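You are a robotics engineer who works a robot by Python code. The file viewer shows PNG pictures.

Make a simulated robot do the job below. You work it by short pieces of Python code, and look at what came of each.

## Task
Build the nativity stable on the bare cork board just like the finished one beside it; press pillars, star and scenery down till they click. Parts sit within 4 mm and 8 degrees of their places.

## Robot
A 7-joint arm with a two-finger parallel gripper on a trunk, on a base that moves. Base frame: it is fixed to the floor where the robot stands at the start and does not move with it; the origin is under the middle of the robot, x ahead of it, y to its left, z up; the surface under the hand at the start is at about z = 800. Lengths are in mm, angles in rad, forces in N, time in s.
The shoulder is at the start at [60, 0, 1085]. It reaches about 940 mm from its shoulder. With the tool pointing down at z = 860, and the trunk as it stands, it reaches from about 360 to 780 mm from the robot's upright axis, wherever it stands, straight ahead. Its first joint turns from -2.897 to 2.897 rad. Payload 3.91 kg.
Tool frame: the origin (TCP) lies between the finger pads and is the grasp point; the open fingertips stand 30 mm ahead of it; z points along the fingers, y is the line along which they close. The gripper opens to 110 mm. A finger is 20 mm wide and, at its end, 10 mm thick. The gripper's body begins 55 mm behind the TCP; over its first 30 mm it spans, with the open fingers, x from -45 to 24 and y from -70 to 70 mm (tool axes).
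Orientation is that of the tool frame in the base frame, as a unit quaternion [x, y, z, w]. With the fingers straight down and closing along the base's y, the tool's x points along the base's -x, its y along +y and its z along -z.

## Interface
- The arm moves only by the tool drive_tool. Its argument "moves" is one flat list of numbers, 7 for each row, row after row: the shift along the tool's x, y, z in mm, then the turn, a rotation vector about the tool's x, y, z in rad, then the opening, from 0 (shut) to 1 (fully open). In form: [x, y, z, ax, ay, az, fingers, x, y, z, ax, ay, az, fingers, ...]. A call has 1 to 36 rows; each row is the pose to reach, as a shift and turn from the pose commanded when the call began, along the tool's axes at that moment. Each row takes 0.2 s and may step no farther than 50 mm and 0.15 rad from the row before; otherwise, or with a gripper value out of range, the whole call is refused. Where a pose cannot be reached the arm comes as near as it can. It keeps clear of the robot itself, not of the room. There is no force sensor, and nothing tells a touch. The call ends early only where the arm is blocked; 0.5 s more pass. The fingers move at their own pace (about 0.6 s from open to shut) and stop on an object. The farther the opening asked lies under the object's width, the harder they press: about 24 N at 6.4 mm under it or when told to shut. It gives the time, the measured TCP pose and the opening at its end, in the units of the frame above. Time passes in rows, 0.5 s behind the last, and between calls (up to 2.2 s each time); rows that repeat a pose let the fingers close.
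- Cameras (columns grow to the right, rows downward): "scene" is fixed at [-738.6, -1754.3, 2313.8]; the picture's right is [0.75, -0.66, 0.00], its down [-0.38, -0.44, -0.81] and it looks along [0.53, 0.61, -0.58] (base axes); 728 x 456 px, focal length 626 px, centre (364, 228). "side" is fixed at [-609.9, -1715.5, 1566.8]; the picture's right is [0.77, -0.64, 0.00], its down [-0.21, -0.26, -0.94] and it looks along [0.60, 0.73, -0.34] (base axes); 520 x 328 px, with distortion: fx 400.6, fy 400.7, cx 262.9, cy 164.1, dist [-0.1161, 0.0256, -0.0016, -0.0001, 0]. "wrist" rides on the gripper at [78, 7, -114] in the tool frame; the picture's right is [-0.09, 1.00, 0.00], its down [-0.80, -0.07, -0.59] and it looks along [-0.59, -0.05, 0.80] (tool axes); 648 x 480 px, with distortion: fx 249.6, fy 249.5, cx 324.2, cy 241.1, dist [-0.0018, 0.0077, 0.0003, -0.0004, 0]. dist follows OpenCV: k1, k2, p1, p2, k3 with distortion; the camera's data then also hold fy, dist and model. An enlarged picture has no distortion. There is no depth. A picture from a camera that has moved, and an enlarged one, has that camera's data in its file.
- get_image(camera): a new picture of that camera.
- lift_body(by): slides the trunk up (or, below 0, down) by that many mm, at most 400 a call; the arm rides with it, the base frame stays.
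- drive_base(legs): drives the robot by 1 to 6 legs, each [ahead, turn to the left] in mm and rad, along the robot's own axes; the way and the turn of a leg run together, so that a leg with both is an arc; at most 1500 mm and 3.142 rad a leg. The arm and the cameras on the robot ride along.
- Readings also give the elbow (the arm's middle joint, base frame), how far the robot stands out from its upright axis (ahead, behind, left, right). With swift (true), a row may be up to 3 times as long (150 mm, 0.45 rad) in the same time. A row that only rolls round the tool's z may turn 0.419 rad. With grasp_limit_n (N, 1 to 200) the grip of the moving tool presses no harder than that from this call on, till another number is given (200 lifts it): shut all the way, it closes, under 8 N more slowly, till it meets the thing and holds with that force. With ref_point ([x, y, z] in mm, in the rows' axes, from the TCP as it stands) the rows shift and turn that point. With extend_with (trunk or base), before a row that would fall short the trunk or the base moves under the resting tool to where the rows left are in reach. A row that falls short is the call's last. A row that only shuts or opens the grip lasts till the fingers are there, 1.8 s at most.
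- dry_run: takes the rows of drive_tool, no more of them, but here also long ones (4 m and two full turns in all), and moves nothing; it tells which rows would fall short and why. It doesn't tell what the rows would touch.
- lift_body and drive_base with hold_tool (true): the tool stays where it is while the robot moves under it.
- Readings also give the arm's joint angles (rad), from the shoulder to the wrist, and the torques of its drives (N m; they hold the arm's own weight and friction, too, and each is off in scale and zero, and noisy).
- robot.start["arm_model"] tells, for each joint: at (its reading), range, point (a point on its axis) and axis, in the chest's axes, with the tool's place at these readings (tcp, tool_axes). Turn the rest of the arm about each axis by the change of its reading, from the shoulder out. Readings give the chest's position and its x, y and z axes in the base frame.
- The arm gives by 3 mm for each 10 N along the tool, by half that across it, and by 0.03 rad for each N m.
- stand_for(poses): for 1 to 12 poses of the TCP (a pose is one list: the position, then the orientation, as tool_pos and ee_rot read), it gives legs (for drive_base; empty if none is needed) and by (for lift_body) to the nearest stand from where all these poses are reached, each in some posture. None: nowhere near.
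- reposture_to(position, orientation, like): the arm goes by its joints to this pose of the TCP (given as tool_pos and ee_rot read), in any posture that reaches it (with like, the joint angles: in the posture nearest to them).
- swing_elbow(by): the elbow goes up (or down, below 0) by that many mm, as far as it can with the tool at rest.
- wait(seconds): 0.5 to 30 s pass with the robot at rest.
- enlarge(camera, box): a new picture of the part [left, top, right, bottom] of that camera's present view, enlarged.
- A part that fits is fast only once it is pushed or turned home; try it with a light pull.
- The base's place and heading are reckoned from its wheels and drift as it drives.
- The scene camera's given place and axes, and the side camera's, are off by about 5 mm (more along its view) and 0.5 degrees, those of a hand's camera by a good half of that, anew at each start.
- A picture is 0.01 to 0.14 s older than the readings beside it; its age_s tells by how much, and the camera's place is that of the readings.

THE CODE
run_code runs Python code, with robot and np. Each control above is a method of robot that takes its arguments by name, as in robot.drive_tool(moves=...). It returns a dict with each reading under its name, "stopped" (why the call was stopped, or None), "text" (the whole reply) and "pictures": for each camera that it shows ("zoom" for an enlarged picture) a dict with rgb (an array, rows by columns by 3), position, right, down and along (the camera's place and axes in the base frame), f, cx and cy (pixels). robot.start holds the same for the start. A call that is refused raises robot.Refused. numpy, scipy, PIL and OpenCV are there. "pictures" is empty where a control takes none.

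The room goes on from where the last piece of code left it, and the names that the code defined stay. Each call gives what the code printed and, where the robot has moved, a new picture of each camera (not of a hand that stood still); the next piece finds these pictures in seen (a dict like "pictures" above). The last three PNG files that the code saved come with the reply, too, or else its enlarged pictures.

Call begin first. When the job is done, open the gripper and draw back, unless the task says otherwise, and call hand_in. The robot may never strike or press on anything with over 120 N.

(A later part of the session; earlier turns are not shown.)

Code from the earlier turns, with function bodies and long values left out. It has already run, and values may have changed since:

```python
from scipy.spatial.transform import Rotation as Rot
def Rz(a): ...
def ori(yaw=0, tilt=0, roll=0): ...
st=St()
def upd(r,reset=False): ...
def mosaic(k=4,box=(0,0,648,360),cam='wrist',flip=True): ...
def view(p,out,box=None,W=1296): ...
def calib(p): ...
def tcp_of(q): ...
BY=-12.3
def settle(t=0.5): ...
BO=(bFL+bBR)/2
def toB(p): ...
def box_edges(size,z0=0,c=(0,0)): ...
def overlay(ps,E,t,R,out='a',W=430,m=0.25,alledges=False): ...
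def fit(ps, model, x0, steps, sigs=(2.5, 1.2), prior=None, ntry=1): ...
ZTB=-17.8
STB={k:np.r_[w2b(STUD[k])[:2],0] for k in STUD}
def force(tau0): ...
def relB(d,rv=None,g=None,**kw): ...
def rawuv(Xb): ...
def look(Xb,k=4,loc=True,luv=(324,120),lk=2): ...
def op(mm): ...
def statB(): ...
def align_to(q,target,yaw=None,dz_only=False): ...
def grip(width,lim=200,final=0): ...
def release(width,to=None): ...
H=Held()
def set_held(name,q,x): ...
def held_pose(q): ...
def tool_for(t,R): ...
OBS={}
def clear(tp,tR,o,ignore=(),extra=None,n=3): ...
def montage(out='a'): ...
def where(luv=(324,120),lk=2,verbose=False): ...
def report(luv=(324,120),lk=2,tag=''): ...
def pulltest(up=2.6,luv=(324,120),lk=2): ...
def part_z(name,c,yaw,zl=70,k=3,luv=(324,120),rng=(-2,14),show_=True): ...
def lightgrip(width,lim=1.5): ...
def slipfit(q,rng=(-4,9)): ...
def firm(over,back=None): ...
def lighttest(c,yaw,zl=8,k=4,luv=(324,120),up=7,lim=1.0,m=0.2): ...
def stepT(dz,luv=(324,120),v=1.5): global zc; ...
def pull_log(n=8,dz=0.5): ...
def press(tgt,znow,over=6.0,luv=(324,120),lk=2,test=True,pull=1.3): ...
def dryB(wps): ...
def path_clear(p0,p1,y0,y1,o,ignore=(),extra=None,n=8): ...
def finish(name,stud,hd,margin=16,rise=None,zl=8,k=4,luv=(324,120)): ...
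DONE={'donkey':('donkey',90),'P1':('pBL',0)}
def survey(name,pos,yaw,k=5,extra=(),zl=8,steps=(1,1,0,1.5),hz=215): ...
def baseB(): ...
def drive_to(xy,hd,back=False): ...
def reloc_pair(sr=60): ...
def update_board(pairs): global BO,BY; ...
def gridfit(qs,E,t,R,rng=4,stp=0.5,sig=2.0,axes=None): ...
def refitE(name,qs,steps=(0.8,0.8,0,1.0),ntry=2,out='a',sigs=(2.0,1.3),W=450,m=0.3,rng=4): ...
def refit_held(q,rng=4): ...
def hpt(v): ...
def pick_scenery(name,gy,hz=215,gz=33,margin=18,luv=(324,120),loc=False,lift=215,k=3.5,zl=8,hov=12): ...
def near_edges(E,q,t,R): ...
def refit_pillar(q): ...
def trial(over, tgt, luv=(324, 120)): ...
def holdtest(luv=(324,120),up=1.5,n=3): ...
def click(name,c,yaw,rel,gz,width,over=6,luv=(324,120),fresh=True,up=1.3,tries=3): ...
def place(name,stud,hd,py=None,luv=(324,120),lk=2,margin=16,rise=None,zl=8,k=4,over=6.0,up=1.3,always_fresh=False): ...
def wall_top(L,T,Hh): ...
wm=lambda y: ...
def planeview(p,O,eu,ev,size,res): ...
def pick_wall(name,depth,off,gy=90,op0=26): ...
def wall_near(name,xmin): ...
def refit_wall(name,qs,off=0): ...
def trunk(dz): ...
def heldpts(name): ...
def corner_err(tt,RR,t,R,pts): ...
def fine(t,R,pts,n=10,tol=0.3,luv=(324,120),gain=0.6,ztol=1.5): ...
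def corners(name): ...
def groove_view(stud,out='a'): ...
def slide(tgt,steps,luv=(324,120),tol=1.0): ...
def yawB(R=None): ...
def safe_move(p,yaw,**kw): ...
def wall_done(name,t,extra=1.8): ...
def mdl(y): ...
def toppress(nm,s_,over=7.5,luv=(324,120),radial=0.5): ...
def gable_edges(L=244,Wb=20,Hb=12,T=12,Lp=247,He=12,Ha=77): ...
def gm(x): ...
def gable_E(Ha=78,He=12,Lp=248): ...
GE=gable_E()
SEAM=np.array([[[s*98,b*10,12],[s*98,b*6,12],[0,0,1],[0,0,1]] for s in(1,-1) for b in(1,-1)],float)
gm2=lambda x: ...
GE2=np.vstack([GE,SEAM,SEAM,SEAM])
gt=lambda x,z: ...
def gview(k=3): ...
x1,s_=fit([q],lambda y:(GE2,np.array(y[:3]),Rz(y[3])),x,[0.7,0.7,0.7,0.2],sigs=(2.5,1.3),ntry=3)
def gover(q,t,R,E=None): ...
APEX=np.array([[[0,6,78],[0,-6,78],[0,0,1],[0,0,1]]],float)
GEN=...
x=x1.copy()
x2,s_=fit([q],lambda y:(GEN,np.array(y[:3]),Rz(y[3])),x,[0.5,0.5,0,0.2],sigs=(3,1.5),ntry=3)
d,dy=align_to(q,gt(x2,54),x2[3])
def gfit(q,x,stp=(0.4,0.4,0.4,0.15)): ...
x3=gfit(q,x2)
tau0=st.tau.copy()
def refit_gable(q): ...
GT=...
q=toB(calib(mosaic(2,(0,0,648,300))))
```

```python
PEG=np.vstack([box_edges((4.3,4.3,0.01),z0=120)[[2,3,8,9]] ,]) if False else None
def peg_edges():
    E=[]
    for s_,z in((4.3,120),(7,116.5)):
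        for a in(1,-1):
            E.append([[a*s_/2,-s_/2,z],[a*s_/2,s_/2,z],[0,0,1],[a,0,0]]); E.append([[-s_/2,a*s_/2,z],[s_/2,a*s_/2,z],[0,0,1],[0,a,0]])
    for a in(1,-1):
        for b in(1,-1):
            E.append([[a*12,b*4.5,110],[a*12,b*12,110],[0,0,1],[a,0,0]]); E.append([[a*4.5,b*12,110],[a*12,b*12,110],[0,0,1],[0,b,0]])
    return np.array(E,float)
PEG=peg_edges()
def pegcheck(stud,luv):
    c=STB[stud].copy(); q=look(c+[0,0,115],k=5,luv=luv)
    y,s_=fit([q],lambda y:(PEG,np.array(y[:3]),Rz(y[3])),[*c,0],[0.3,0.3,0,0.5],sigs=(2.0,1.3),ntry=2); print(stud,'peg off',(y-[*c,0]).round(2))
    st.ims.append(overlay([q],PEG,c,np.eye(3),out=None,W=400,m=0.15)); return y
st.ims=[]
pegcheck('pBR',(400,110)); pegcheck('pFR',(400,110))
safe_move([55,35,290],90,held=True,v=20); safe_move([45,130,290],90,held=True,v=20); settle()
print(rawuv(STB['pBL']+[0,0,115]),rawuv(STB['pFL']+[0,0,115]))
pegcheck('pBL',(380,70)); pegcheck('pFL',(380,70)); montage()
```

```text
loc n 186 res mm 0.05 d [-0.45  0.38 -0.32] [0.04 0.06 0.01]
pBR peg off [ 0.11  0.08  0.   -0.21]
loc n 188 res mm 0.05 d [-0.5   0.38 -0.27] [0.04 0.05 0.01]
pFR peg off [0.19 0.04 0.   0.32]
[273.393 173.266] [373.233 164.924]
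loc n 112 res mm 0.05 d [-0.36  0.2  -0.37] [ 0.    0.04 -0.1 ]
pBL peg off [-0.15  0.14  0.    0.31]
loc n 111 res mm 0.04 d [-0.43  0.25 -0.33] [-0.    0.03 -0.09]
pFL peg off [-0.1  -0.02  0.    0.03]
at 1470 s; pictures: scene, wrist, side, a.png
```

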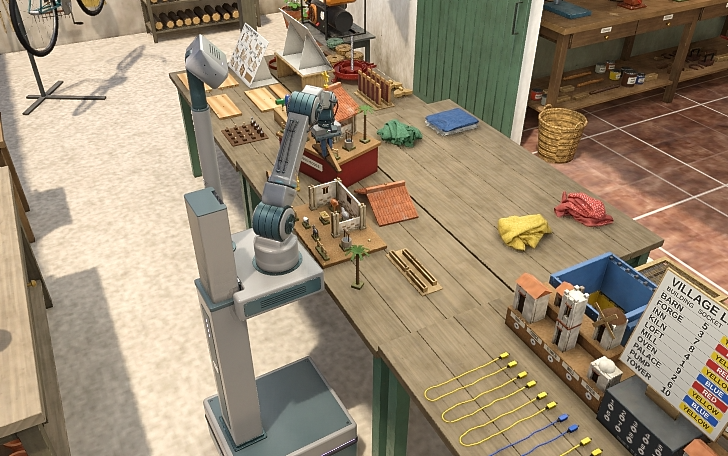

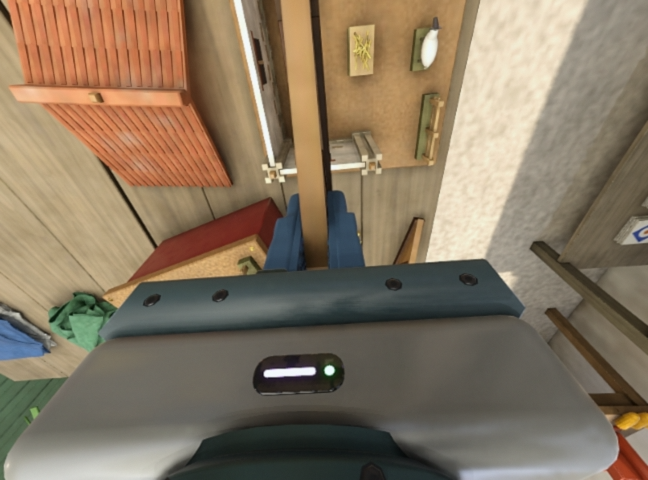

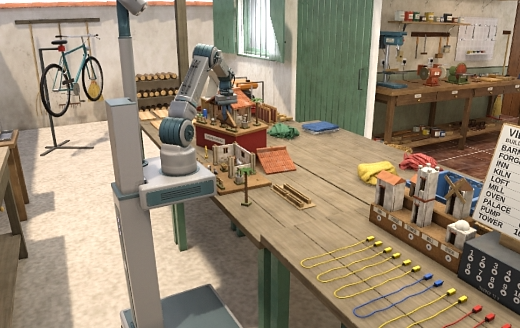

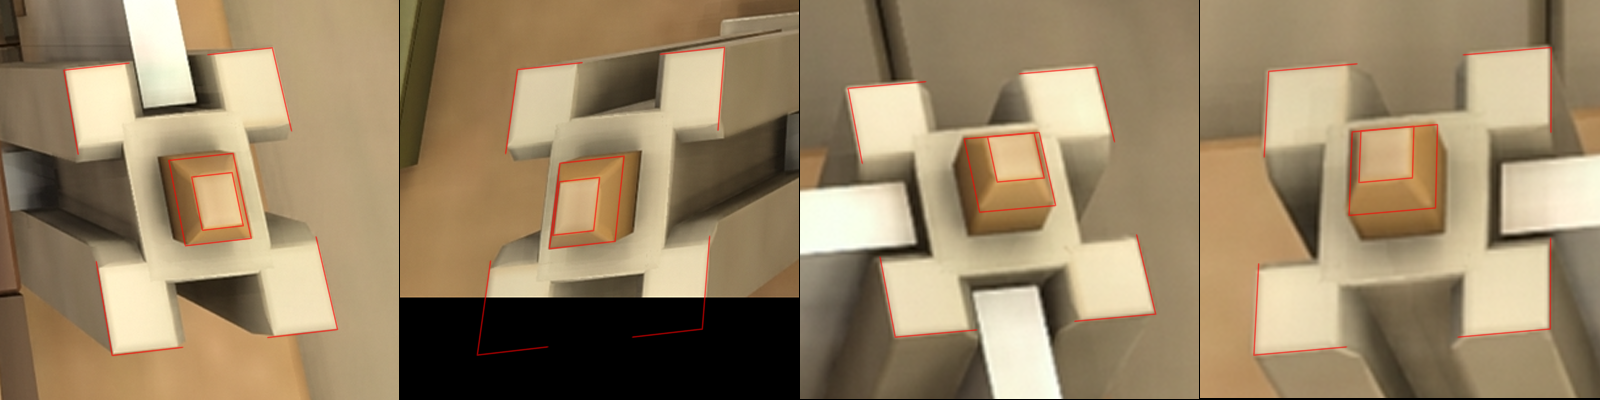

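```python
tg=GT['back']; Rg=Rz(90); SOCK=np.array([[110,0,0],[-110,0,0]],float)
tp,tR=tool_for(tg+[0,0,15],Rg); print(tp, clear(tp,tR,30,n=4))
safe_move([60,40,290],90,held=True,v=20); safe_move(tp+[0,0,40],90,held=True,v=20); relB([0,0,-34],v=9)
luv=(420,110)
settle(); q=gview(); refit_gable(q); st.ims=[gover(q,*held_pose(q),GEN)]
t,R,ce=fine(tg+[0,0,15],Rg,SOCK,luv=luv,tol=0.25)
q=gview(); l=where(luv)
for k_ in('position','right','down','along'): q[k_]=l[k_]
st.ims.append(gover(q,*held_pose(q),GEN)); montage(); print(st.r['trunk travel left (down, up)'])
```

```text
[104.752  44.485 181.077] [('wallB', 44.7), ('donkey', 73.6), ('ox', 76.5), ('roof', 80.6)]
held fit [-5.36 -0.08 56.08  0.02] 11.3
  n 179 error [ 1.46 -0.43 -7.19] [-0.06 -0.11 -0.14] corner 1.73
  n 177 error [ 0.52  0.2  -0.88] [-0.01 -0.14 -0.16] corner 0.82
  n 178 error [-0.45  0.37 -1.26] [ 0.   -0.18 -0.17] corner 0.76
  n 177 error [ 0.44 -0.29  0.24] [-0.03 -0.14 -0.16] corner 0.74
  n 180 error [-0.35  0.57  0.14] [0.22 0.26 0.35] corner 1.03
  n 178 error [ 0.56 -0.25 -0.36] [ 0.01 -0.14 -0.15] corner 0.85
  n 176 error [-0.39  0.05  0.16] [-0.   -0.15 -0.15] corner 0.67
  n 179 error [-0.39  0.1  -0.6 ] [-0.41  0.06  0.35] corner 1.06
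  n 179 error [-0.54  0.18  0.01] [ 0.28  0.23 -0.16] corner 0.84
  n 179 error [ 0.94  0.18 -0.32] [ 0.05 -0.15 -0.13] corner 1.20
  n 178 error [ 0.01  0.32 -0.89] [ 0.07 -0.15 -0.15] corner 0.32
[-609.0, 1.0]
at 1486 s; pictures: scene, wrist, side, a.png
```

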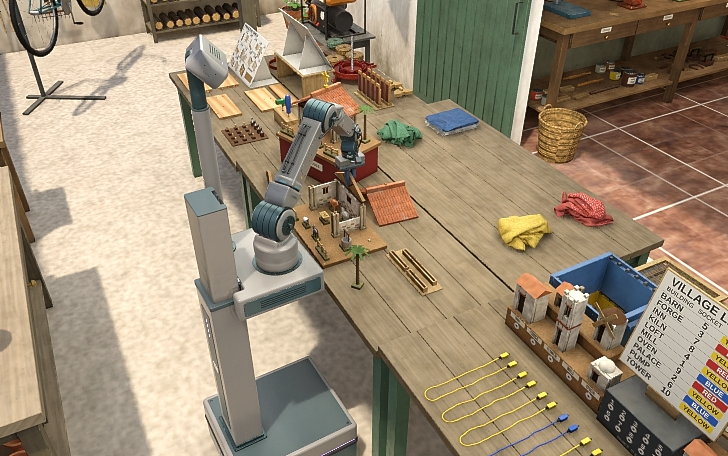

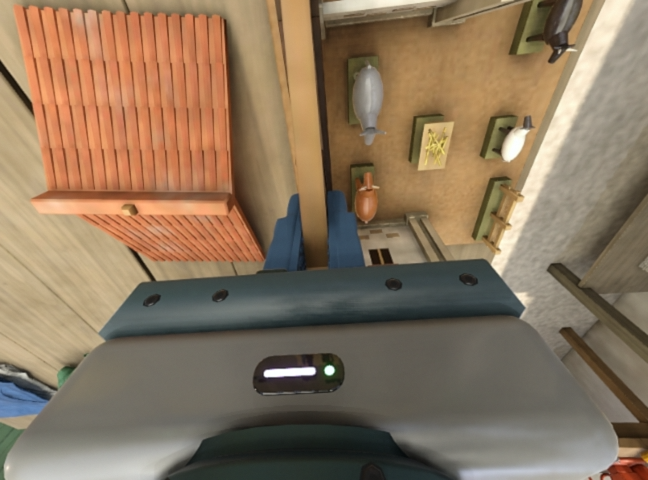

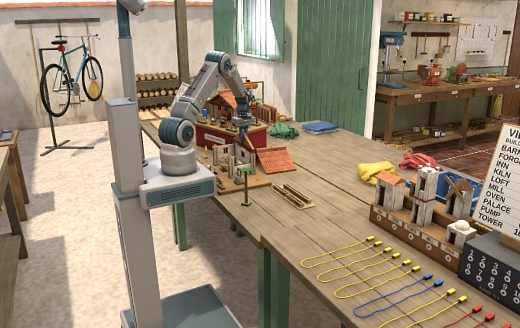

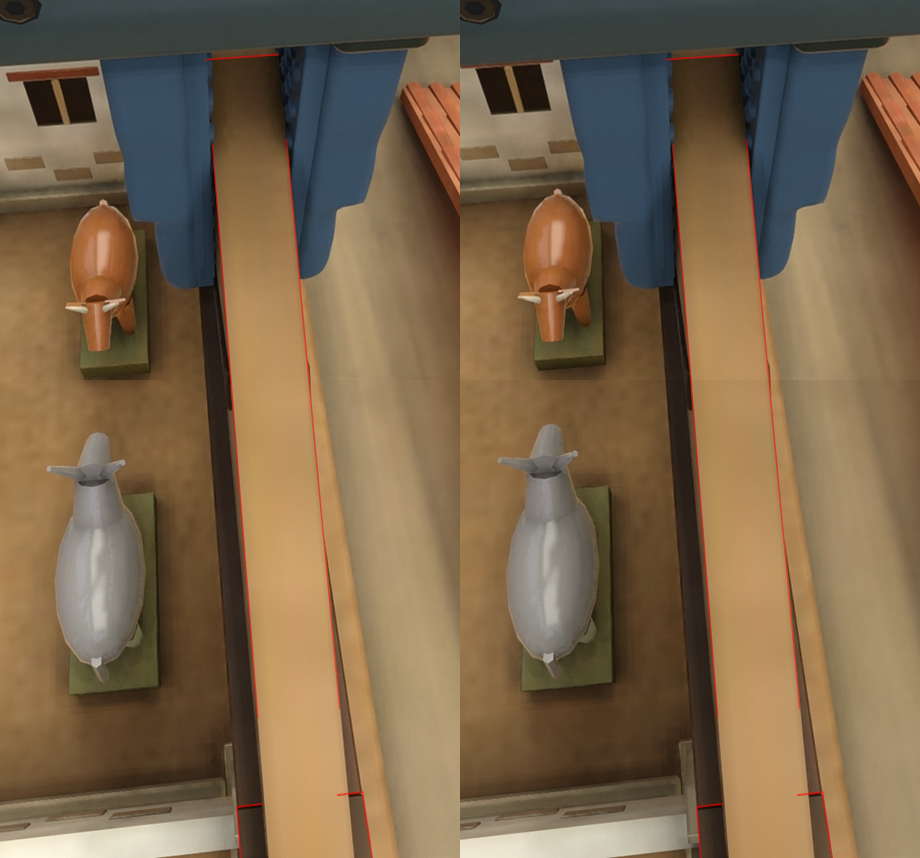

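```python
settle(); ok,t=slide(tg,[-5,-3,-3,-3,-3],luv=luv); print(ok,t)
q=gview(); l=where(luv)
for k_ in('position','right','down','along'): q[k_]=l[k_]
Ht=H.t.copy(); st.ims=[gover(q,*held_pose(q),GEN)]; refit_gable(q); montage()
```

```text
part [104.93  50.2  120.59] rpy [ 0.18  0.06 90.15] open 11.5 n 176
    lag -0.34 F [-0.1  0.1  0.2]
 part [104.7   49.8  117.82] rpy [ 0.13  0.05 90.14] open 11.5 n 173
    lag 0.24 F [ 0.1  0.1 -0.4]
 part [104.86  50.13 115.02] rpy [ 0.17  0.06 90.15] open 11.5 n 174
    lag 0.19 F [-0.2  0.   0.1]
 part [104.62  49.85 111.74] rpy [ 0.17  0.03 90.14] open 11.5 n 169
    lag -0.28 F [-0.2 -0.4  0.3]
True [104.618  49.85  111.744]
held fit [-5.35 -0.09 56.09  0.01] 11.0
at 1491 s; pictures: scene, wrist, side, a.png
```

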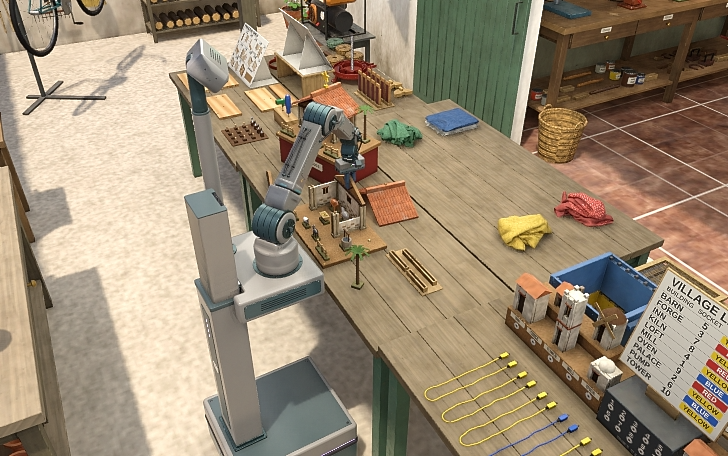

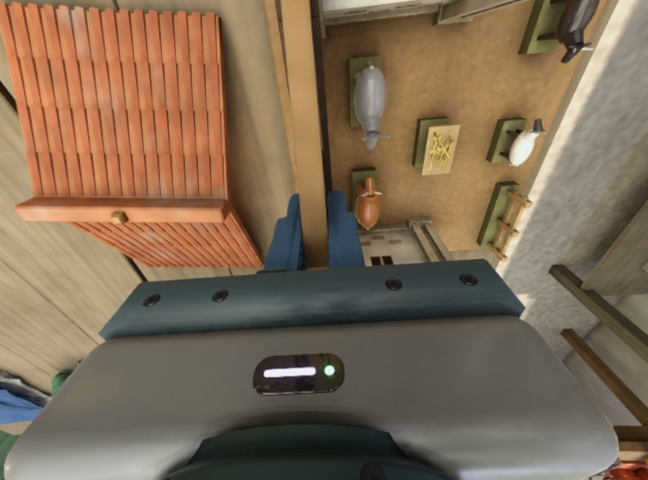

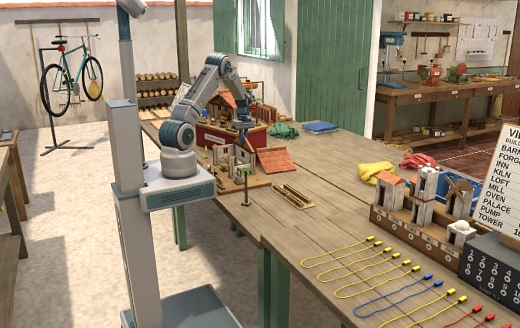

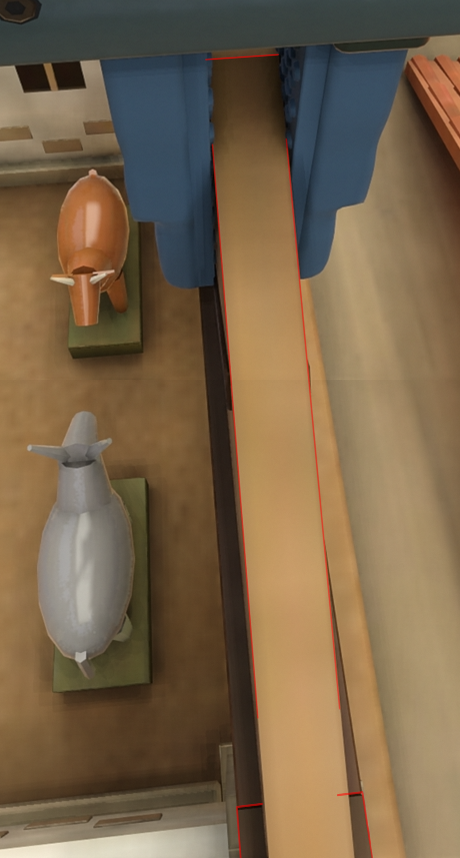

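```python
def gable_done(name,key,t,luv,hd=90):
    tg=GT[key]; tau=st.tau.copy(); h=t[2]-tg[2]
    trunk(-h-2); t,R=report(luv); print('F',force(tau).round(1)); trunk(-4); t,R=report(luv); print('F',force(tau).round(1))
    assert abs(t[2]-tg[2])<1.3
    trunk(4.5); t,R=report(luv); print('F',force(tau).round(1))
    release(12,30); trunk(10); trunk(st.r['trunk travel left (down, up)'][1]-1); relB([0,0,60],v=12); settle()
    OBS[name]=[(tg[0],tg[1],90,248,20,110,123),(tg[0],tg[1],90,248,14,110,140),(tg[0],tg[1],90,170,14,110,165),(tg[0],tg[1],90,90,14,110,188)]
    DONE[name]=(tg,90); st.yaw=yawB()
    q=gview(); l=where(luv)
    for k_ in('position','right','down','along'): q[k_]=l[k_]
    x1,s_=fit([q],lambda y:(GE2,np.array(y[:3]),Rz(y[3])),[*tg,hd],[0.4,0.4,0.4,0.2],sigs=(2.5,1.3),ntry=3); print('placed',x1.round(2),s_)
    st.ims=[gover(q,tg,Rz(hd)),q['rgb'][100:,100:560]]; montage()
gable_done('gableR','back',t,luv)
```

```text
part [104.71  50.16 109.1 ] rpy [ 0.11 -0.01 90.13] open 11.5 n 169
F [1.2 0.8 2.1]
 part [104.68  50.19 109.21] rpy [ 0.   -0.02 89.93] open 11.5 n 168
F [2.3 2.1 8. ]
 part [104.68  50.4  109.28] rpy [ 0.09  0.02 89.66] open 11.5 n 164
F [0.5 0.9 0.3]
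released: opening 29.8
placed [104.51  49.87 109.97  89.82] 26.867771239667498
at 1500 s; pictures: scene, wrist, side, a.png
```

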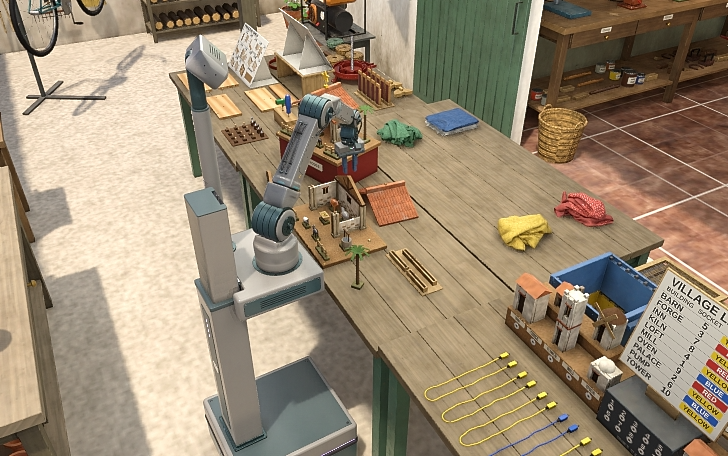

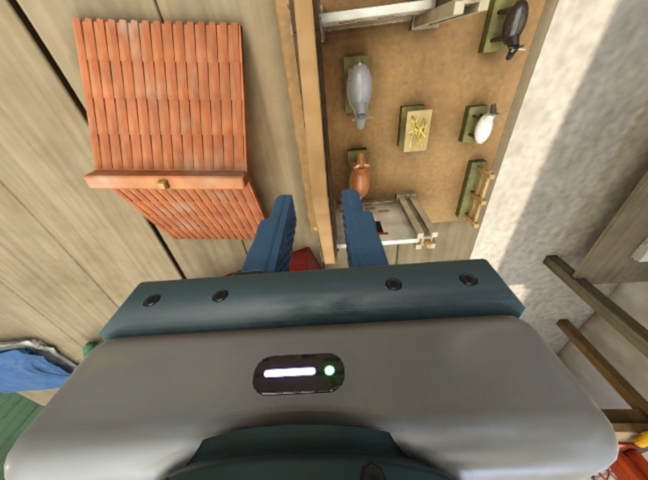

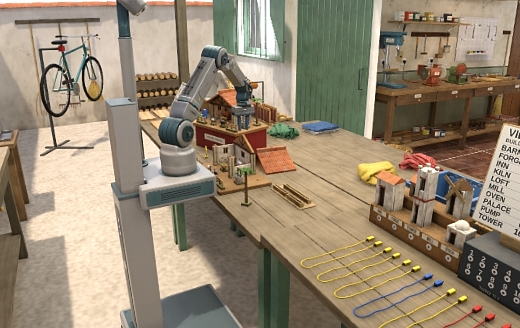

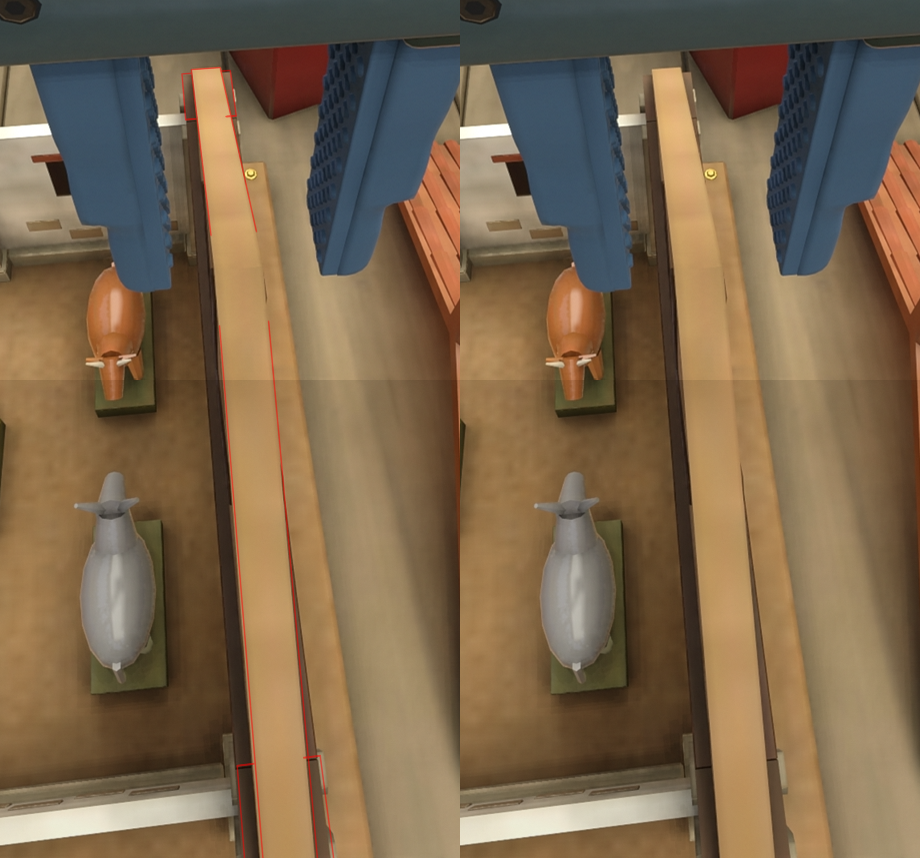

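```python
print(st.r['text'])
safe_move([105,40,360],90); safe_move([30,-310,380],0); statB()
r=robot.drive_base(legs=[[-50,0]]); upd(r,True); print(r['stopped'],baseB())
drive_to((-450,70),0); statB()
```

```text
t: 1499.5
tool_pos: [626.0, -63.3, 1059.1]
ee_rot: [-0.622, 0.783, 0.002, 0.003]
opening: 29.8
joint angles: [-0.52, 0.696, 0.173, 1.484, -0.129, 0.967, -0.801]
joint torques: [0.65, -16.33, 1.21, -9.78, 0.03, -0.08, -0.08]
elbow: [358.1, -222.3, 1431.1]
trunk travel left (down, up): [-609.0, 1.0]
robot x, y, heading: [43.2, -304.8, -0.182]
stands out: [587.0, 250.0, 402.0, 258.0]
chest position: [44.9, -306.8, 1161.8]
chest axes: [[0.9835, -0.1808, -0.0001], [0.1808, 0.9835, -0.0002], [0.0001, 0.0002, 1.0]]
TCP_b [  30.1 -310.9  381.3] cmd [  30. -310.  380.] rot err [0.24 0.09 0.32] open 29.8 q [-0.16  0.05 -0.19  2.03  0.02  1.06 -0.  ]
None (array([-460.903, -322.439]), np.float64(2.0616105551532335))
[[0, np.float64(1.5070379873893824)], [np.float64(392.59025381030074), 0], [0, np.float64(-1.543019879470675)]]
None (array([-447.02 ,   63.897]), np.float64(0.4000329492738466))
TCP_b [ -8.5  61.6 380.9] cmd [ -8.5  61.6 380.9] rot err [0. 0. 0.] open 29.8 q [-0.16  0.05 -0.19  2.03  0.02  1.06  0.  ]
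at 1515 s; pictures: scene, wrist, side
```

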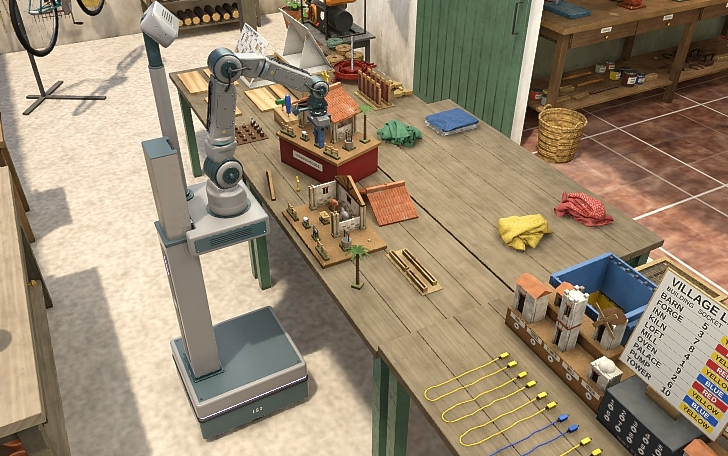

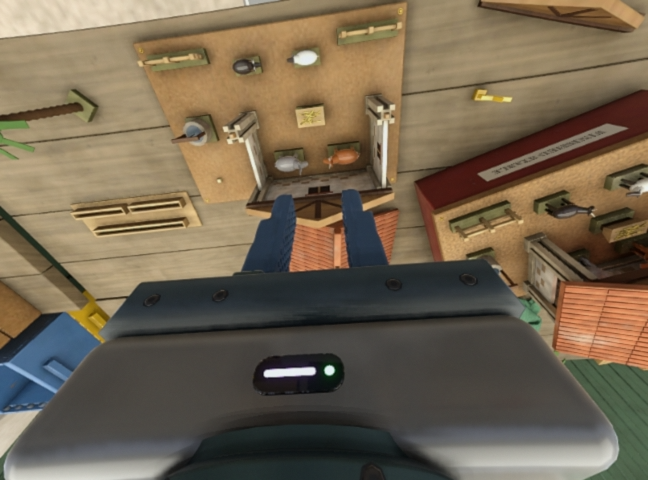

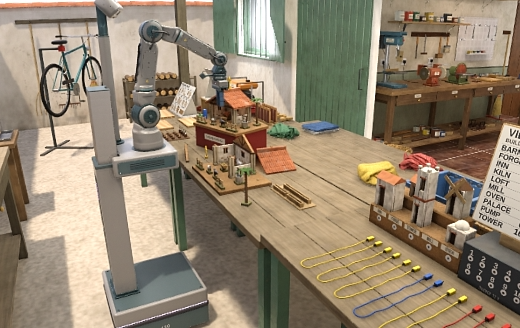

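```python
safe_move([0,30,270],0); pairs=[reloc_pair()]; update_board(pairs); upd(st.r,True); st.yaw=yawB()
safe_move([-10,-60,250],30); pairs.append(reloc_pair())
safe_move([-10,80,250],-30); pairs.append(reloc_pair())
update_board(pairs); print(BO,BY); st.yaw=yawB(); print(baseB())
```

```text
loc n 409 res mm 0.05 d [-5.44  4.42 -0.  ] [-0.01  0.02  0.1 ]
loc n 410 res mm 0.04 d [-0.01 -0.   -0.01] [-0. -0.  0.]
[[  0.01   -0.021 -12.822]]
[[518.216 -89.583 817.71 ]] was [513.983 -83.947 817.7  ] -12.718625544586546
loc n 422 res mm 0.04 d [ 1.26 -0.29  0.31] [-0.   -0.03  0.04]
loc n 422 res mm 0.04 d [0. 0. 0.] [-0.  0. -0.]
loc n 296 res mm 0.06 d [ 1.55 -1.11 -0.29] [-0.04  0.06 -0.04]
loc n 297 res mm 0.06 d [-0.03 -0.01  0.  ] [ 0. -0. -0.]
[[  0.01   -0.021 -12.822]
 [  0.005   0.028 -12.858]
 [  0.037  -0.065 -12.784]]
[[518.216 -89.582 817.71 ]
 [517.046 -89.015 817.399]
 [516.973 -88.157 817.997]] was [518.216 -89.583 817.71 ] -12.821867947913656
[517.412 -88.918 817.702] -12.821403303260645
(array([-451.58 ,   67.182]), np.float64(0.5028107079479458))
at 1521 s; pictures: scene, wrist, side, 2657_zoom.png, 2660_zoom.png, 2661_zoom.png
```

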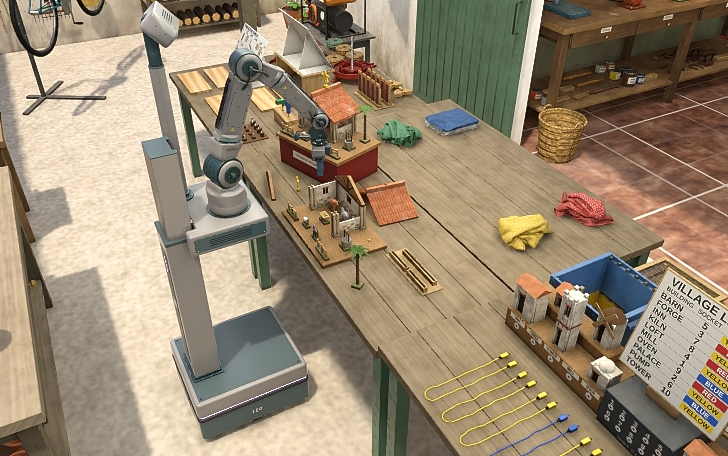

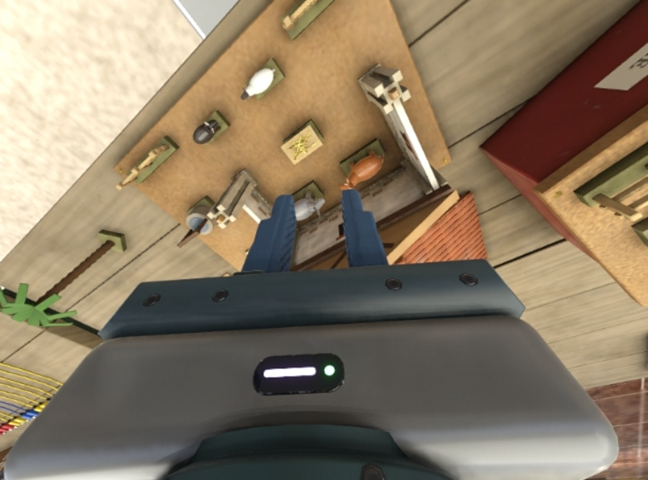

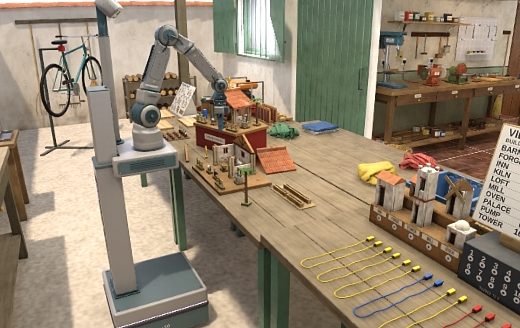

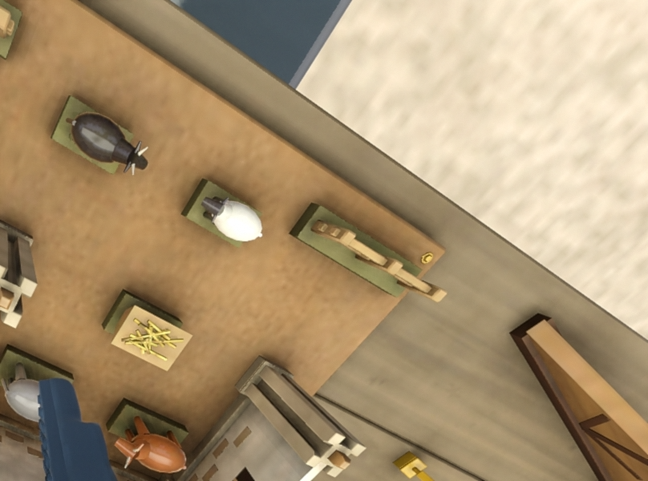

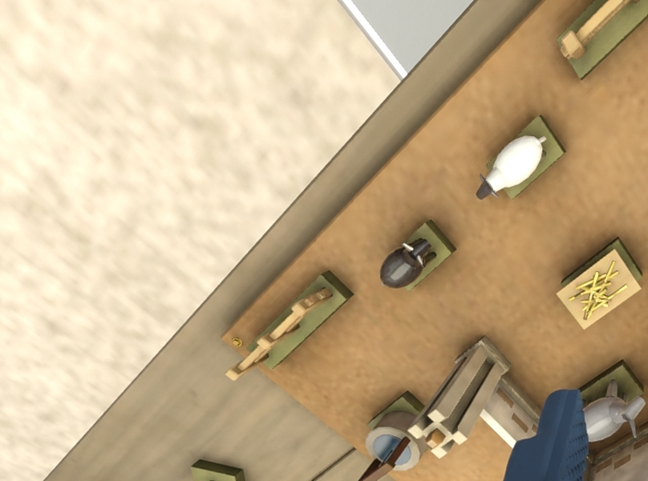

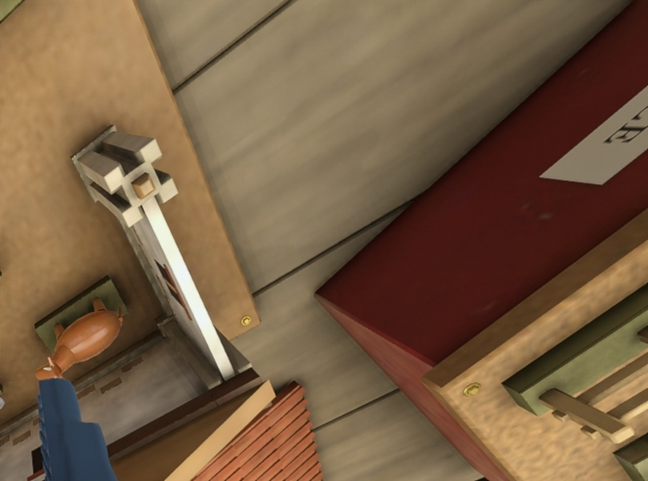

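```python
x=np.array([-101.5,438.2,ZTB,74.7])
print(clear(gt(x,54),ori(74.7),34,('gableL','table')), clear(gt(x,150),ori(74.7),34,('gableL','table')))
dryB([(np.array([-80,250,260]),ori(30)),(gt(x,200),ori(74.7)),(gt(x,54),ori(74.7))])
safe_move([-80,250,260],30); safe_move(gt(x,230),74.7,g=op(34)); safe_move(gt(x,150),74.7,v=20); settle(); statB()
q=gview(); st.ims=[gover(q,x[:3],Rz(x[3])),q['rgb'][100:,100:560]]; montage()
```

```text
[('star', 57.2), ('model', 113.4), ('fence2', 160.6)] [('star', 89.9), ('model', 122.5), ('P2', 217.9)]
every row is in reach
TCP_b [-103.7  431.1  132.8] cmd [-103.1  432.4  132.2] rot err [-0.2  -0.12  0.13] open 33.9 q [-0.75  0.66  0.16  1.99 -0.21  0.51 -0.23]
at 1527 s; pictures: scene, wrist, side, a.png
```

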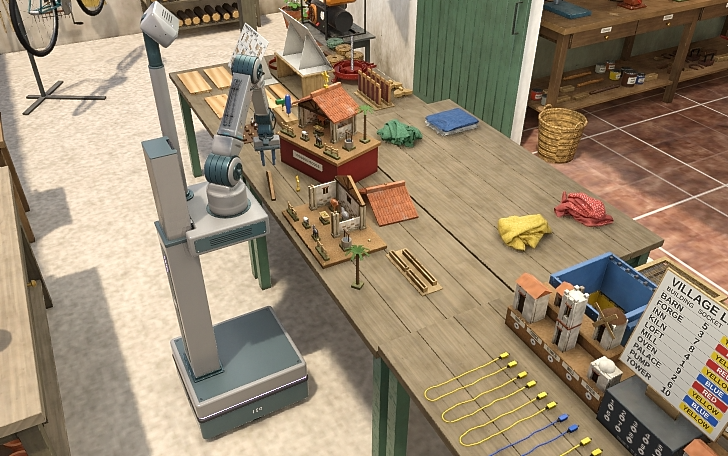

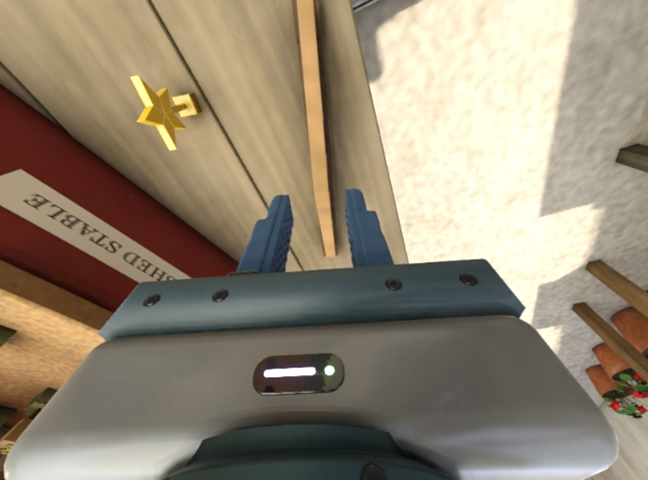

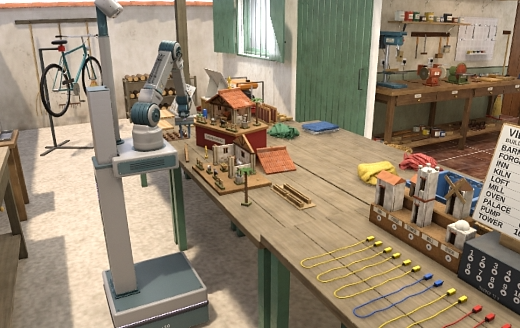

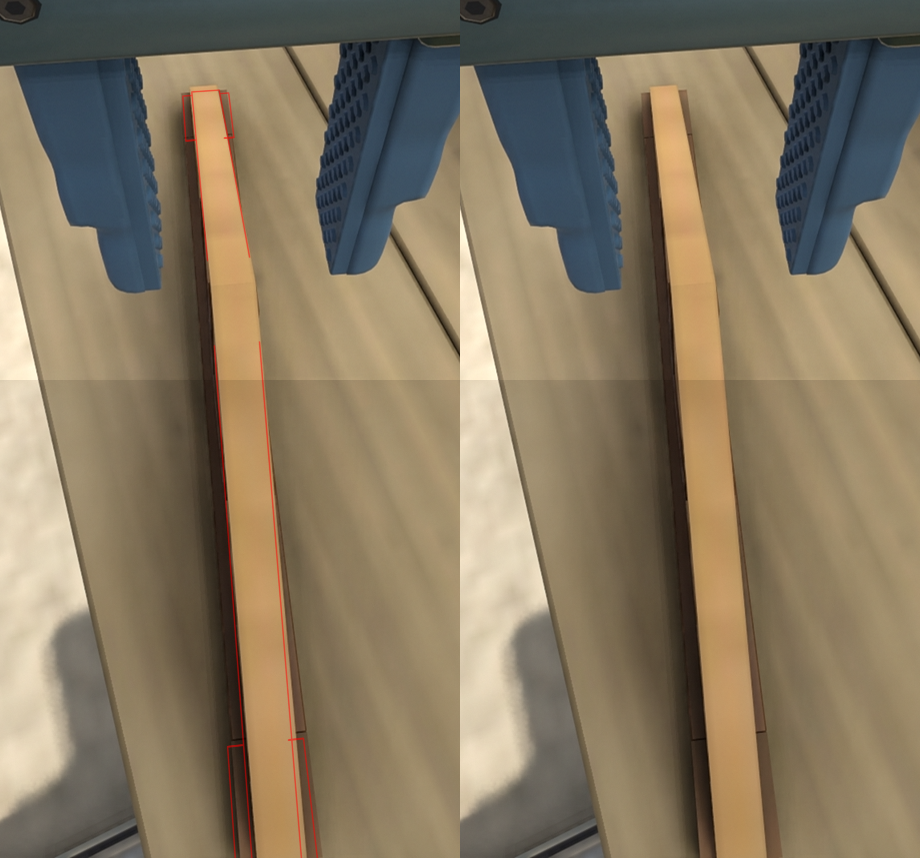

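```python
x0=np.array([-101.5,438.2,ZTB,75.3]); x0[:3]+=Rz(75.3)@[2.3,-0.7,0]
x1,s_=fit([q],lambda y:(GE2,np.array(y[:3]),Rz(y[3])),x0,[0.5,0.5,0.5,0.2],sigs=(2.5,1.3),ntry=4); print(x1.round(2),s_)
st.ims=[gover(q,x1[:3],Rz(x1[3]))]
x=x1.copy(); d,dy=align_to(q,gt(x,54),x[3]); print(d,dy); assert np.hypot(*d[:2])<6 and abs(dy)<2
relB([d[0],d[1],0],[0,0,dy],v=5); relB([0,0,-62],v=14); relB([0,0,d[2]+64],v=8); settle()
q=gview(); x2=gfit(q,x)
d,dy=align_to(q,gt(x2,54),x2[3]); print(d,dy, np.degrees(Rot.from_matrix(tcp_of(q)[1]@ori(x2[3]).T).as_rotvec()))
st.ims+=[gover(q,x2[:3],Rz(x2[3]),GEN),q['rgb'][100:,100:560]]; montage()
```

```text
[-100.93  439.7   -16.52   75.18] 29.47219007065731
[  0.451   3.39  -95.109] 0.30300614683886806
fit [-99.84 439.87 -17.32  75.05] 11.0
[-0.026  0.197 -0.749] 0.28320447768413715 [ 0.006 -0.112 -0.283]
at 1531 s; pictures: scene, wrist, side, a.png
```

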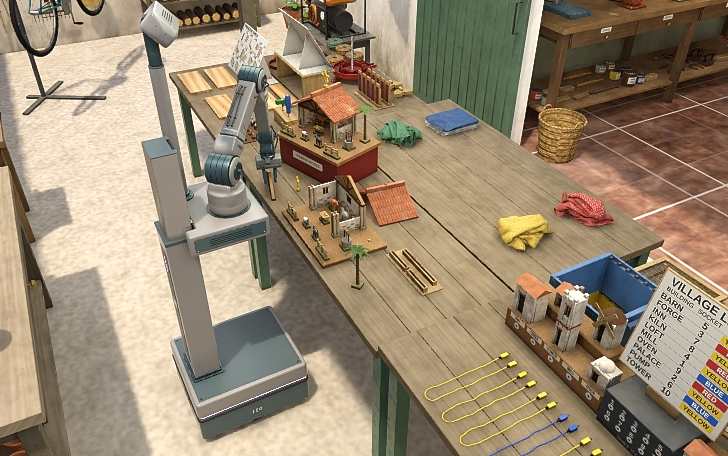

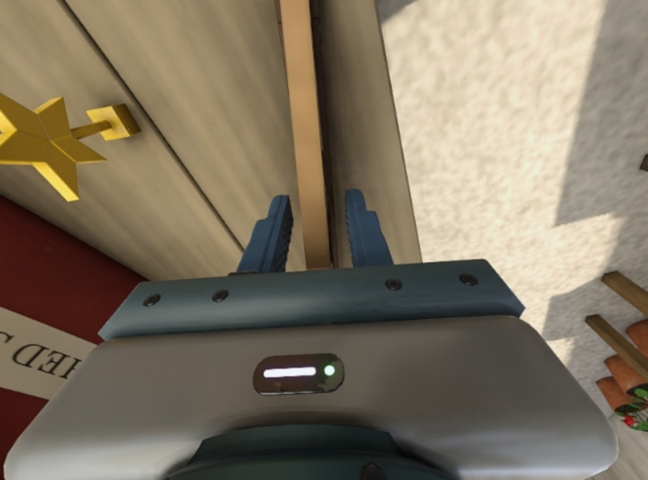

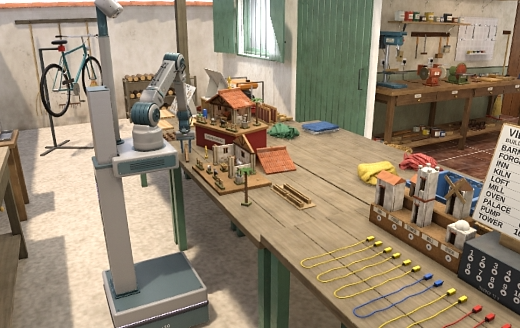

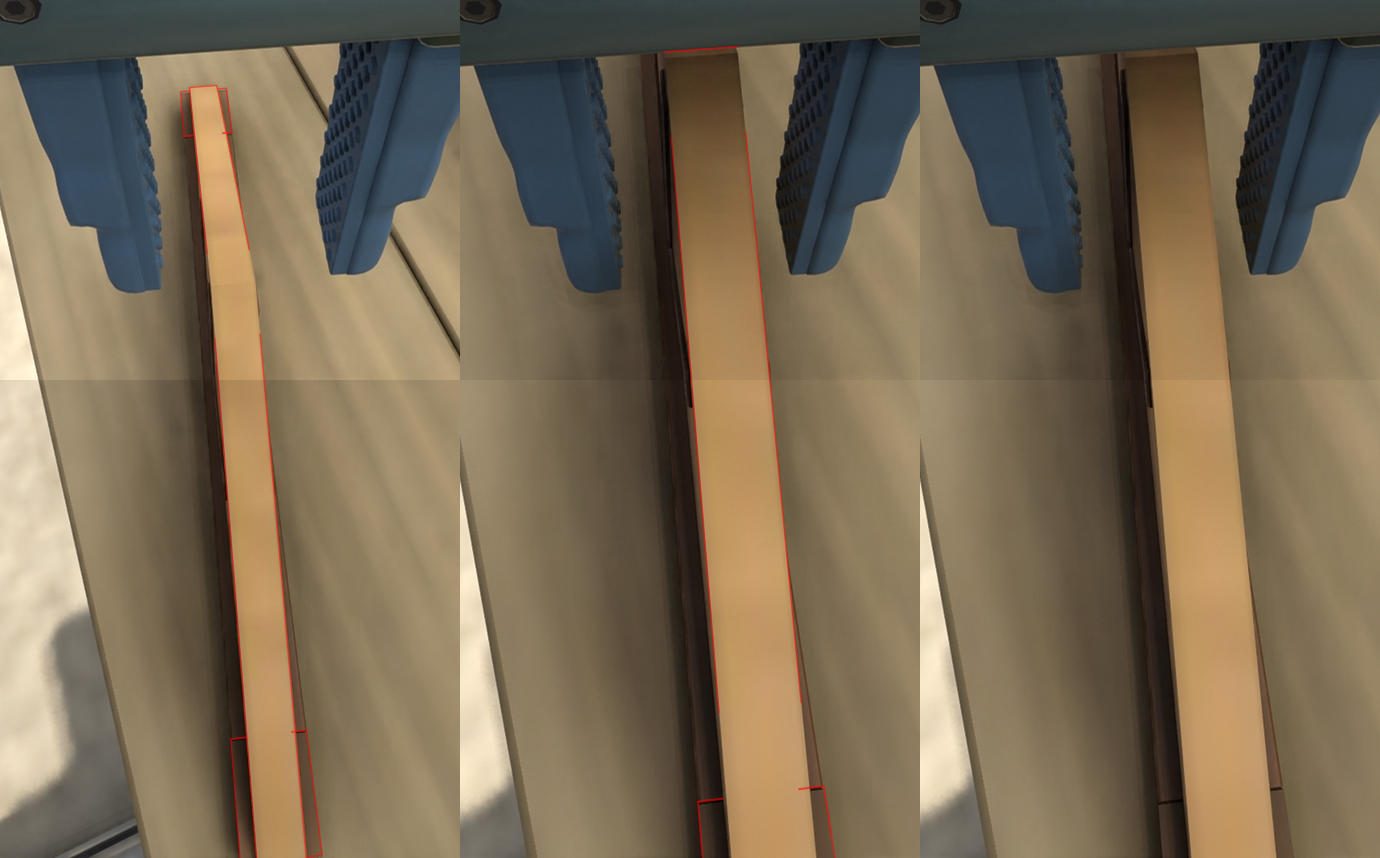

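```python
relB([0,0,0.6],[0,0,0.2],v=3); grip(13); settle()
q=gview(); x2b=x2.copy(); x2b[2]-=1.2
x3=gfit(q,x2b,(0.3,0.3,0.25,0.15)); set_held('gableL',q,x3); H.E=GEN; H.w=12; print(np.degrees(Rot.from_matrix(H.R@ori(0)).as_rotvec()))
st.ims=[gover(q,x3[:3],Rz(x3[3]),GEN)]
tau0=st.tau.copy(); relB([0,0,6],v=2); relB([0,0,24],v=8); settle(); print('F',force(tau0))
q=gview(); refit_gable(q); st.ims.append(gover(q,*held_pose(q),GEN)); st.ims.append(q['rgb'][100:,100:560]); montage(); del OBS['gableL']
```

```text
grip: opening 11.4
fit [-101.26  440.17  -18.1    75.27] 11.7
in tool [-5.69 -0.06 56.34]
[-0.023  0.02   0.1  ]
F [-0.4   -0.694  0.416]
held fit [-5.69 -0.08 56.36  0.1 ] 11.1
at 1536 s; pictures: scene, wrist, side, a.png
```

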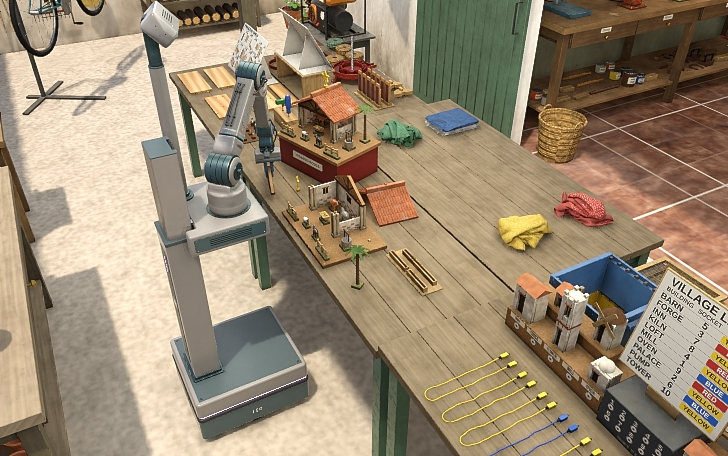

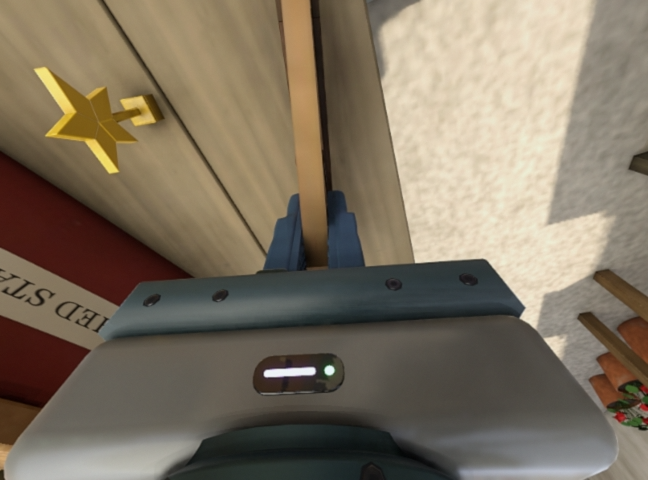

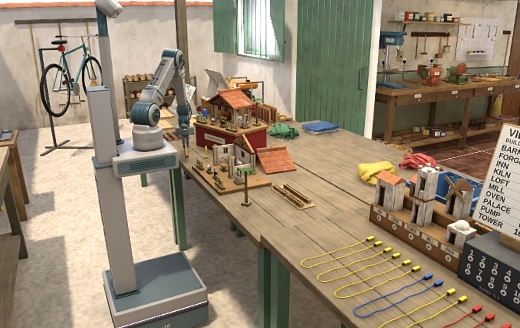

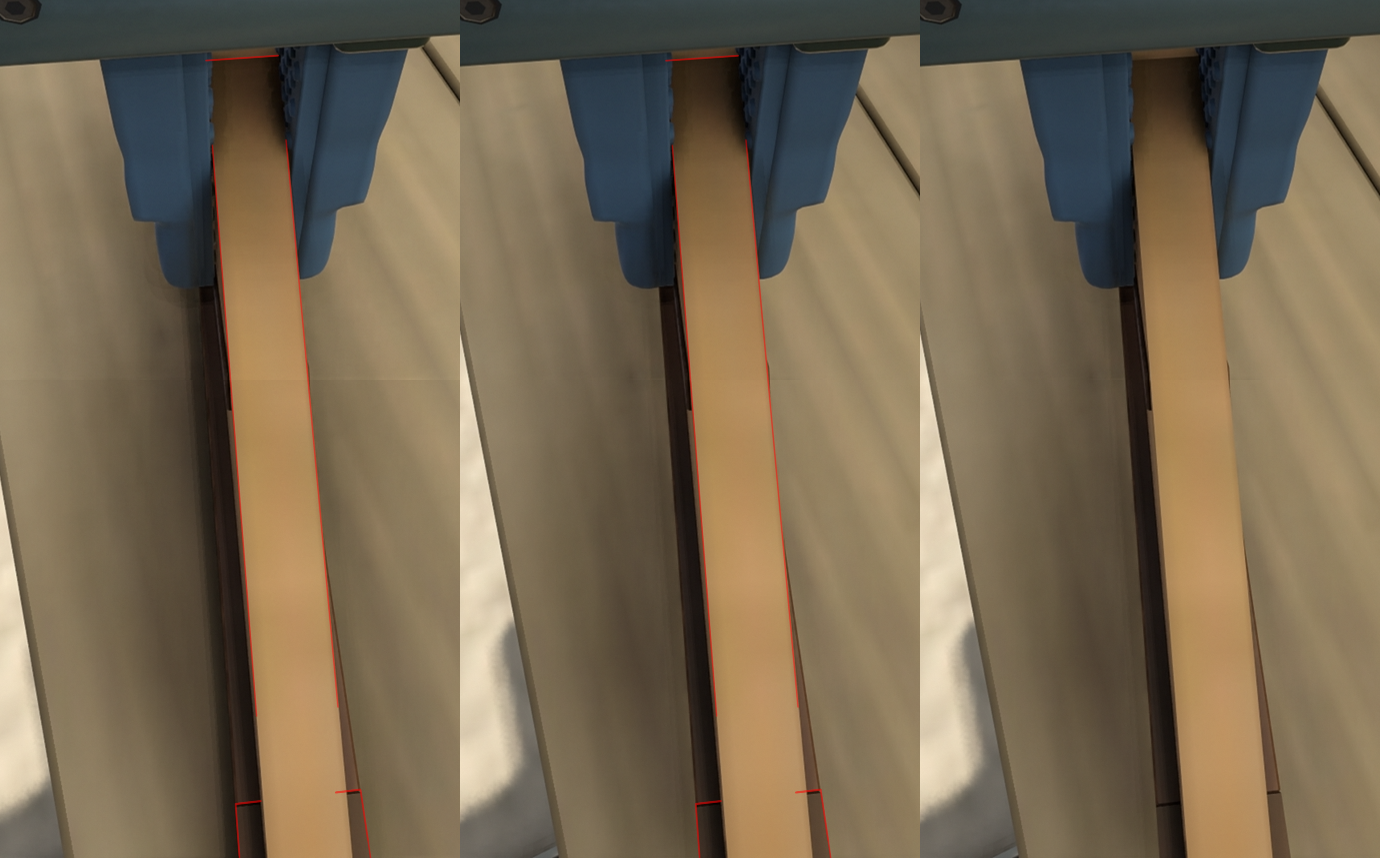

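```python
relB([0,0,190],v=25); st.yaw=yawB()
tg=GT['front']; tp,tR=tool_for(tg+[0,0,15],Rg); print(tp, clear(tp,tR,30,n=4)); dryB([(np.array([-60,200,256]),ori(90)),(tp+[0,0,50],ori(90)),(tp-[0,0,22],ori(90))])
safe_move([-50,170,256],90,held=True,v=25); safe_move(tp+[0,0,50],90,held=True,v=20); relB([0,0,-44],v=9)
luv=(324,110)
settle(); q=gview(); refit_gable(q); st.ims=[gover(q,*held_pose(q),GEN)]
t,R,ce=fine(tg+[0,0,15],Rg,SOCK,luv=luv,tol=0.35,n=14)
montage(); print(st.r['trunk travel left (down, up)']); statB()
```

```text
[-15.083  44.364 181.36 ] [('gableR', 74.0), ('donkey', 81.3), ('ox', 83.1), ('P4', 85.8)]
every row is in reach
held fit [-5.69 -0.07 56.33  0.08] 11.5
  n 114 error [-1.21  0.95 -5.71] [ 0.15 -0.07  0.13] corner 1.47
  n 115 error [-0.   -0.05 -0.48] [ 0.21 -0.1   0.14] corner 0.26
[-608.0, 2.0]
TCP_b [-15.3  44.3 181.9] cmd [-15.8  44.8 182.2] rot err [-0.15  0.15 -0.08] open 11.4 q [ 0.15  0.4   0.08  2.26 -0.07  0.48 -1.57]
at 1547 s; pictures: scene, wrist, side, a.png
```

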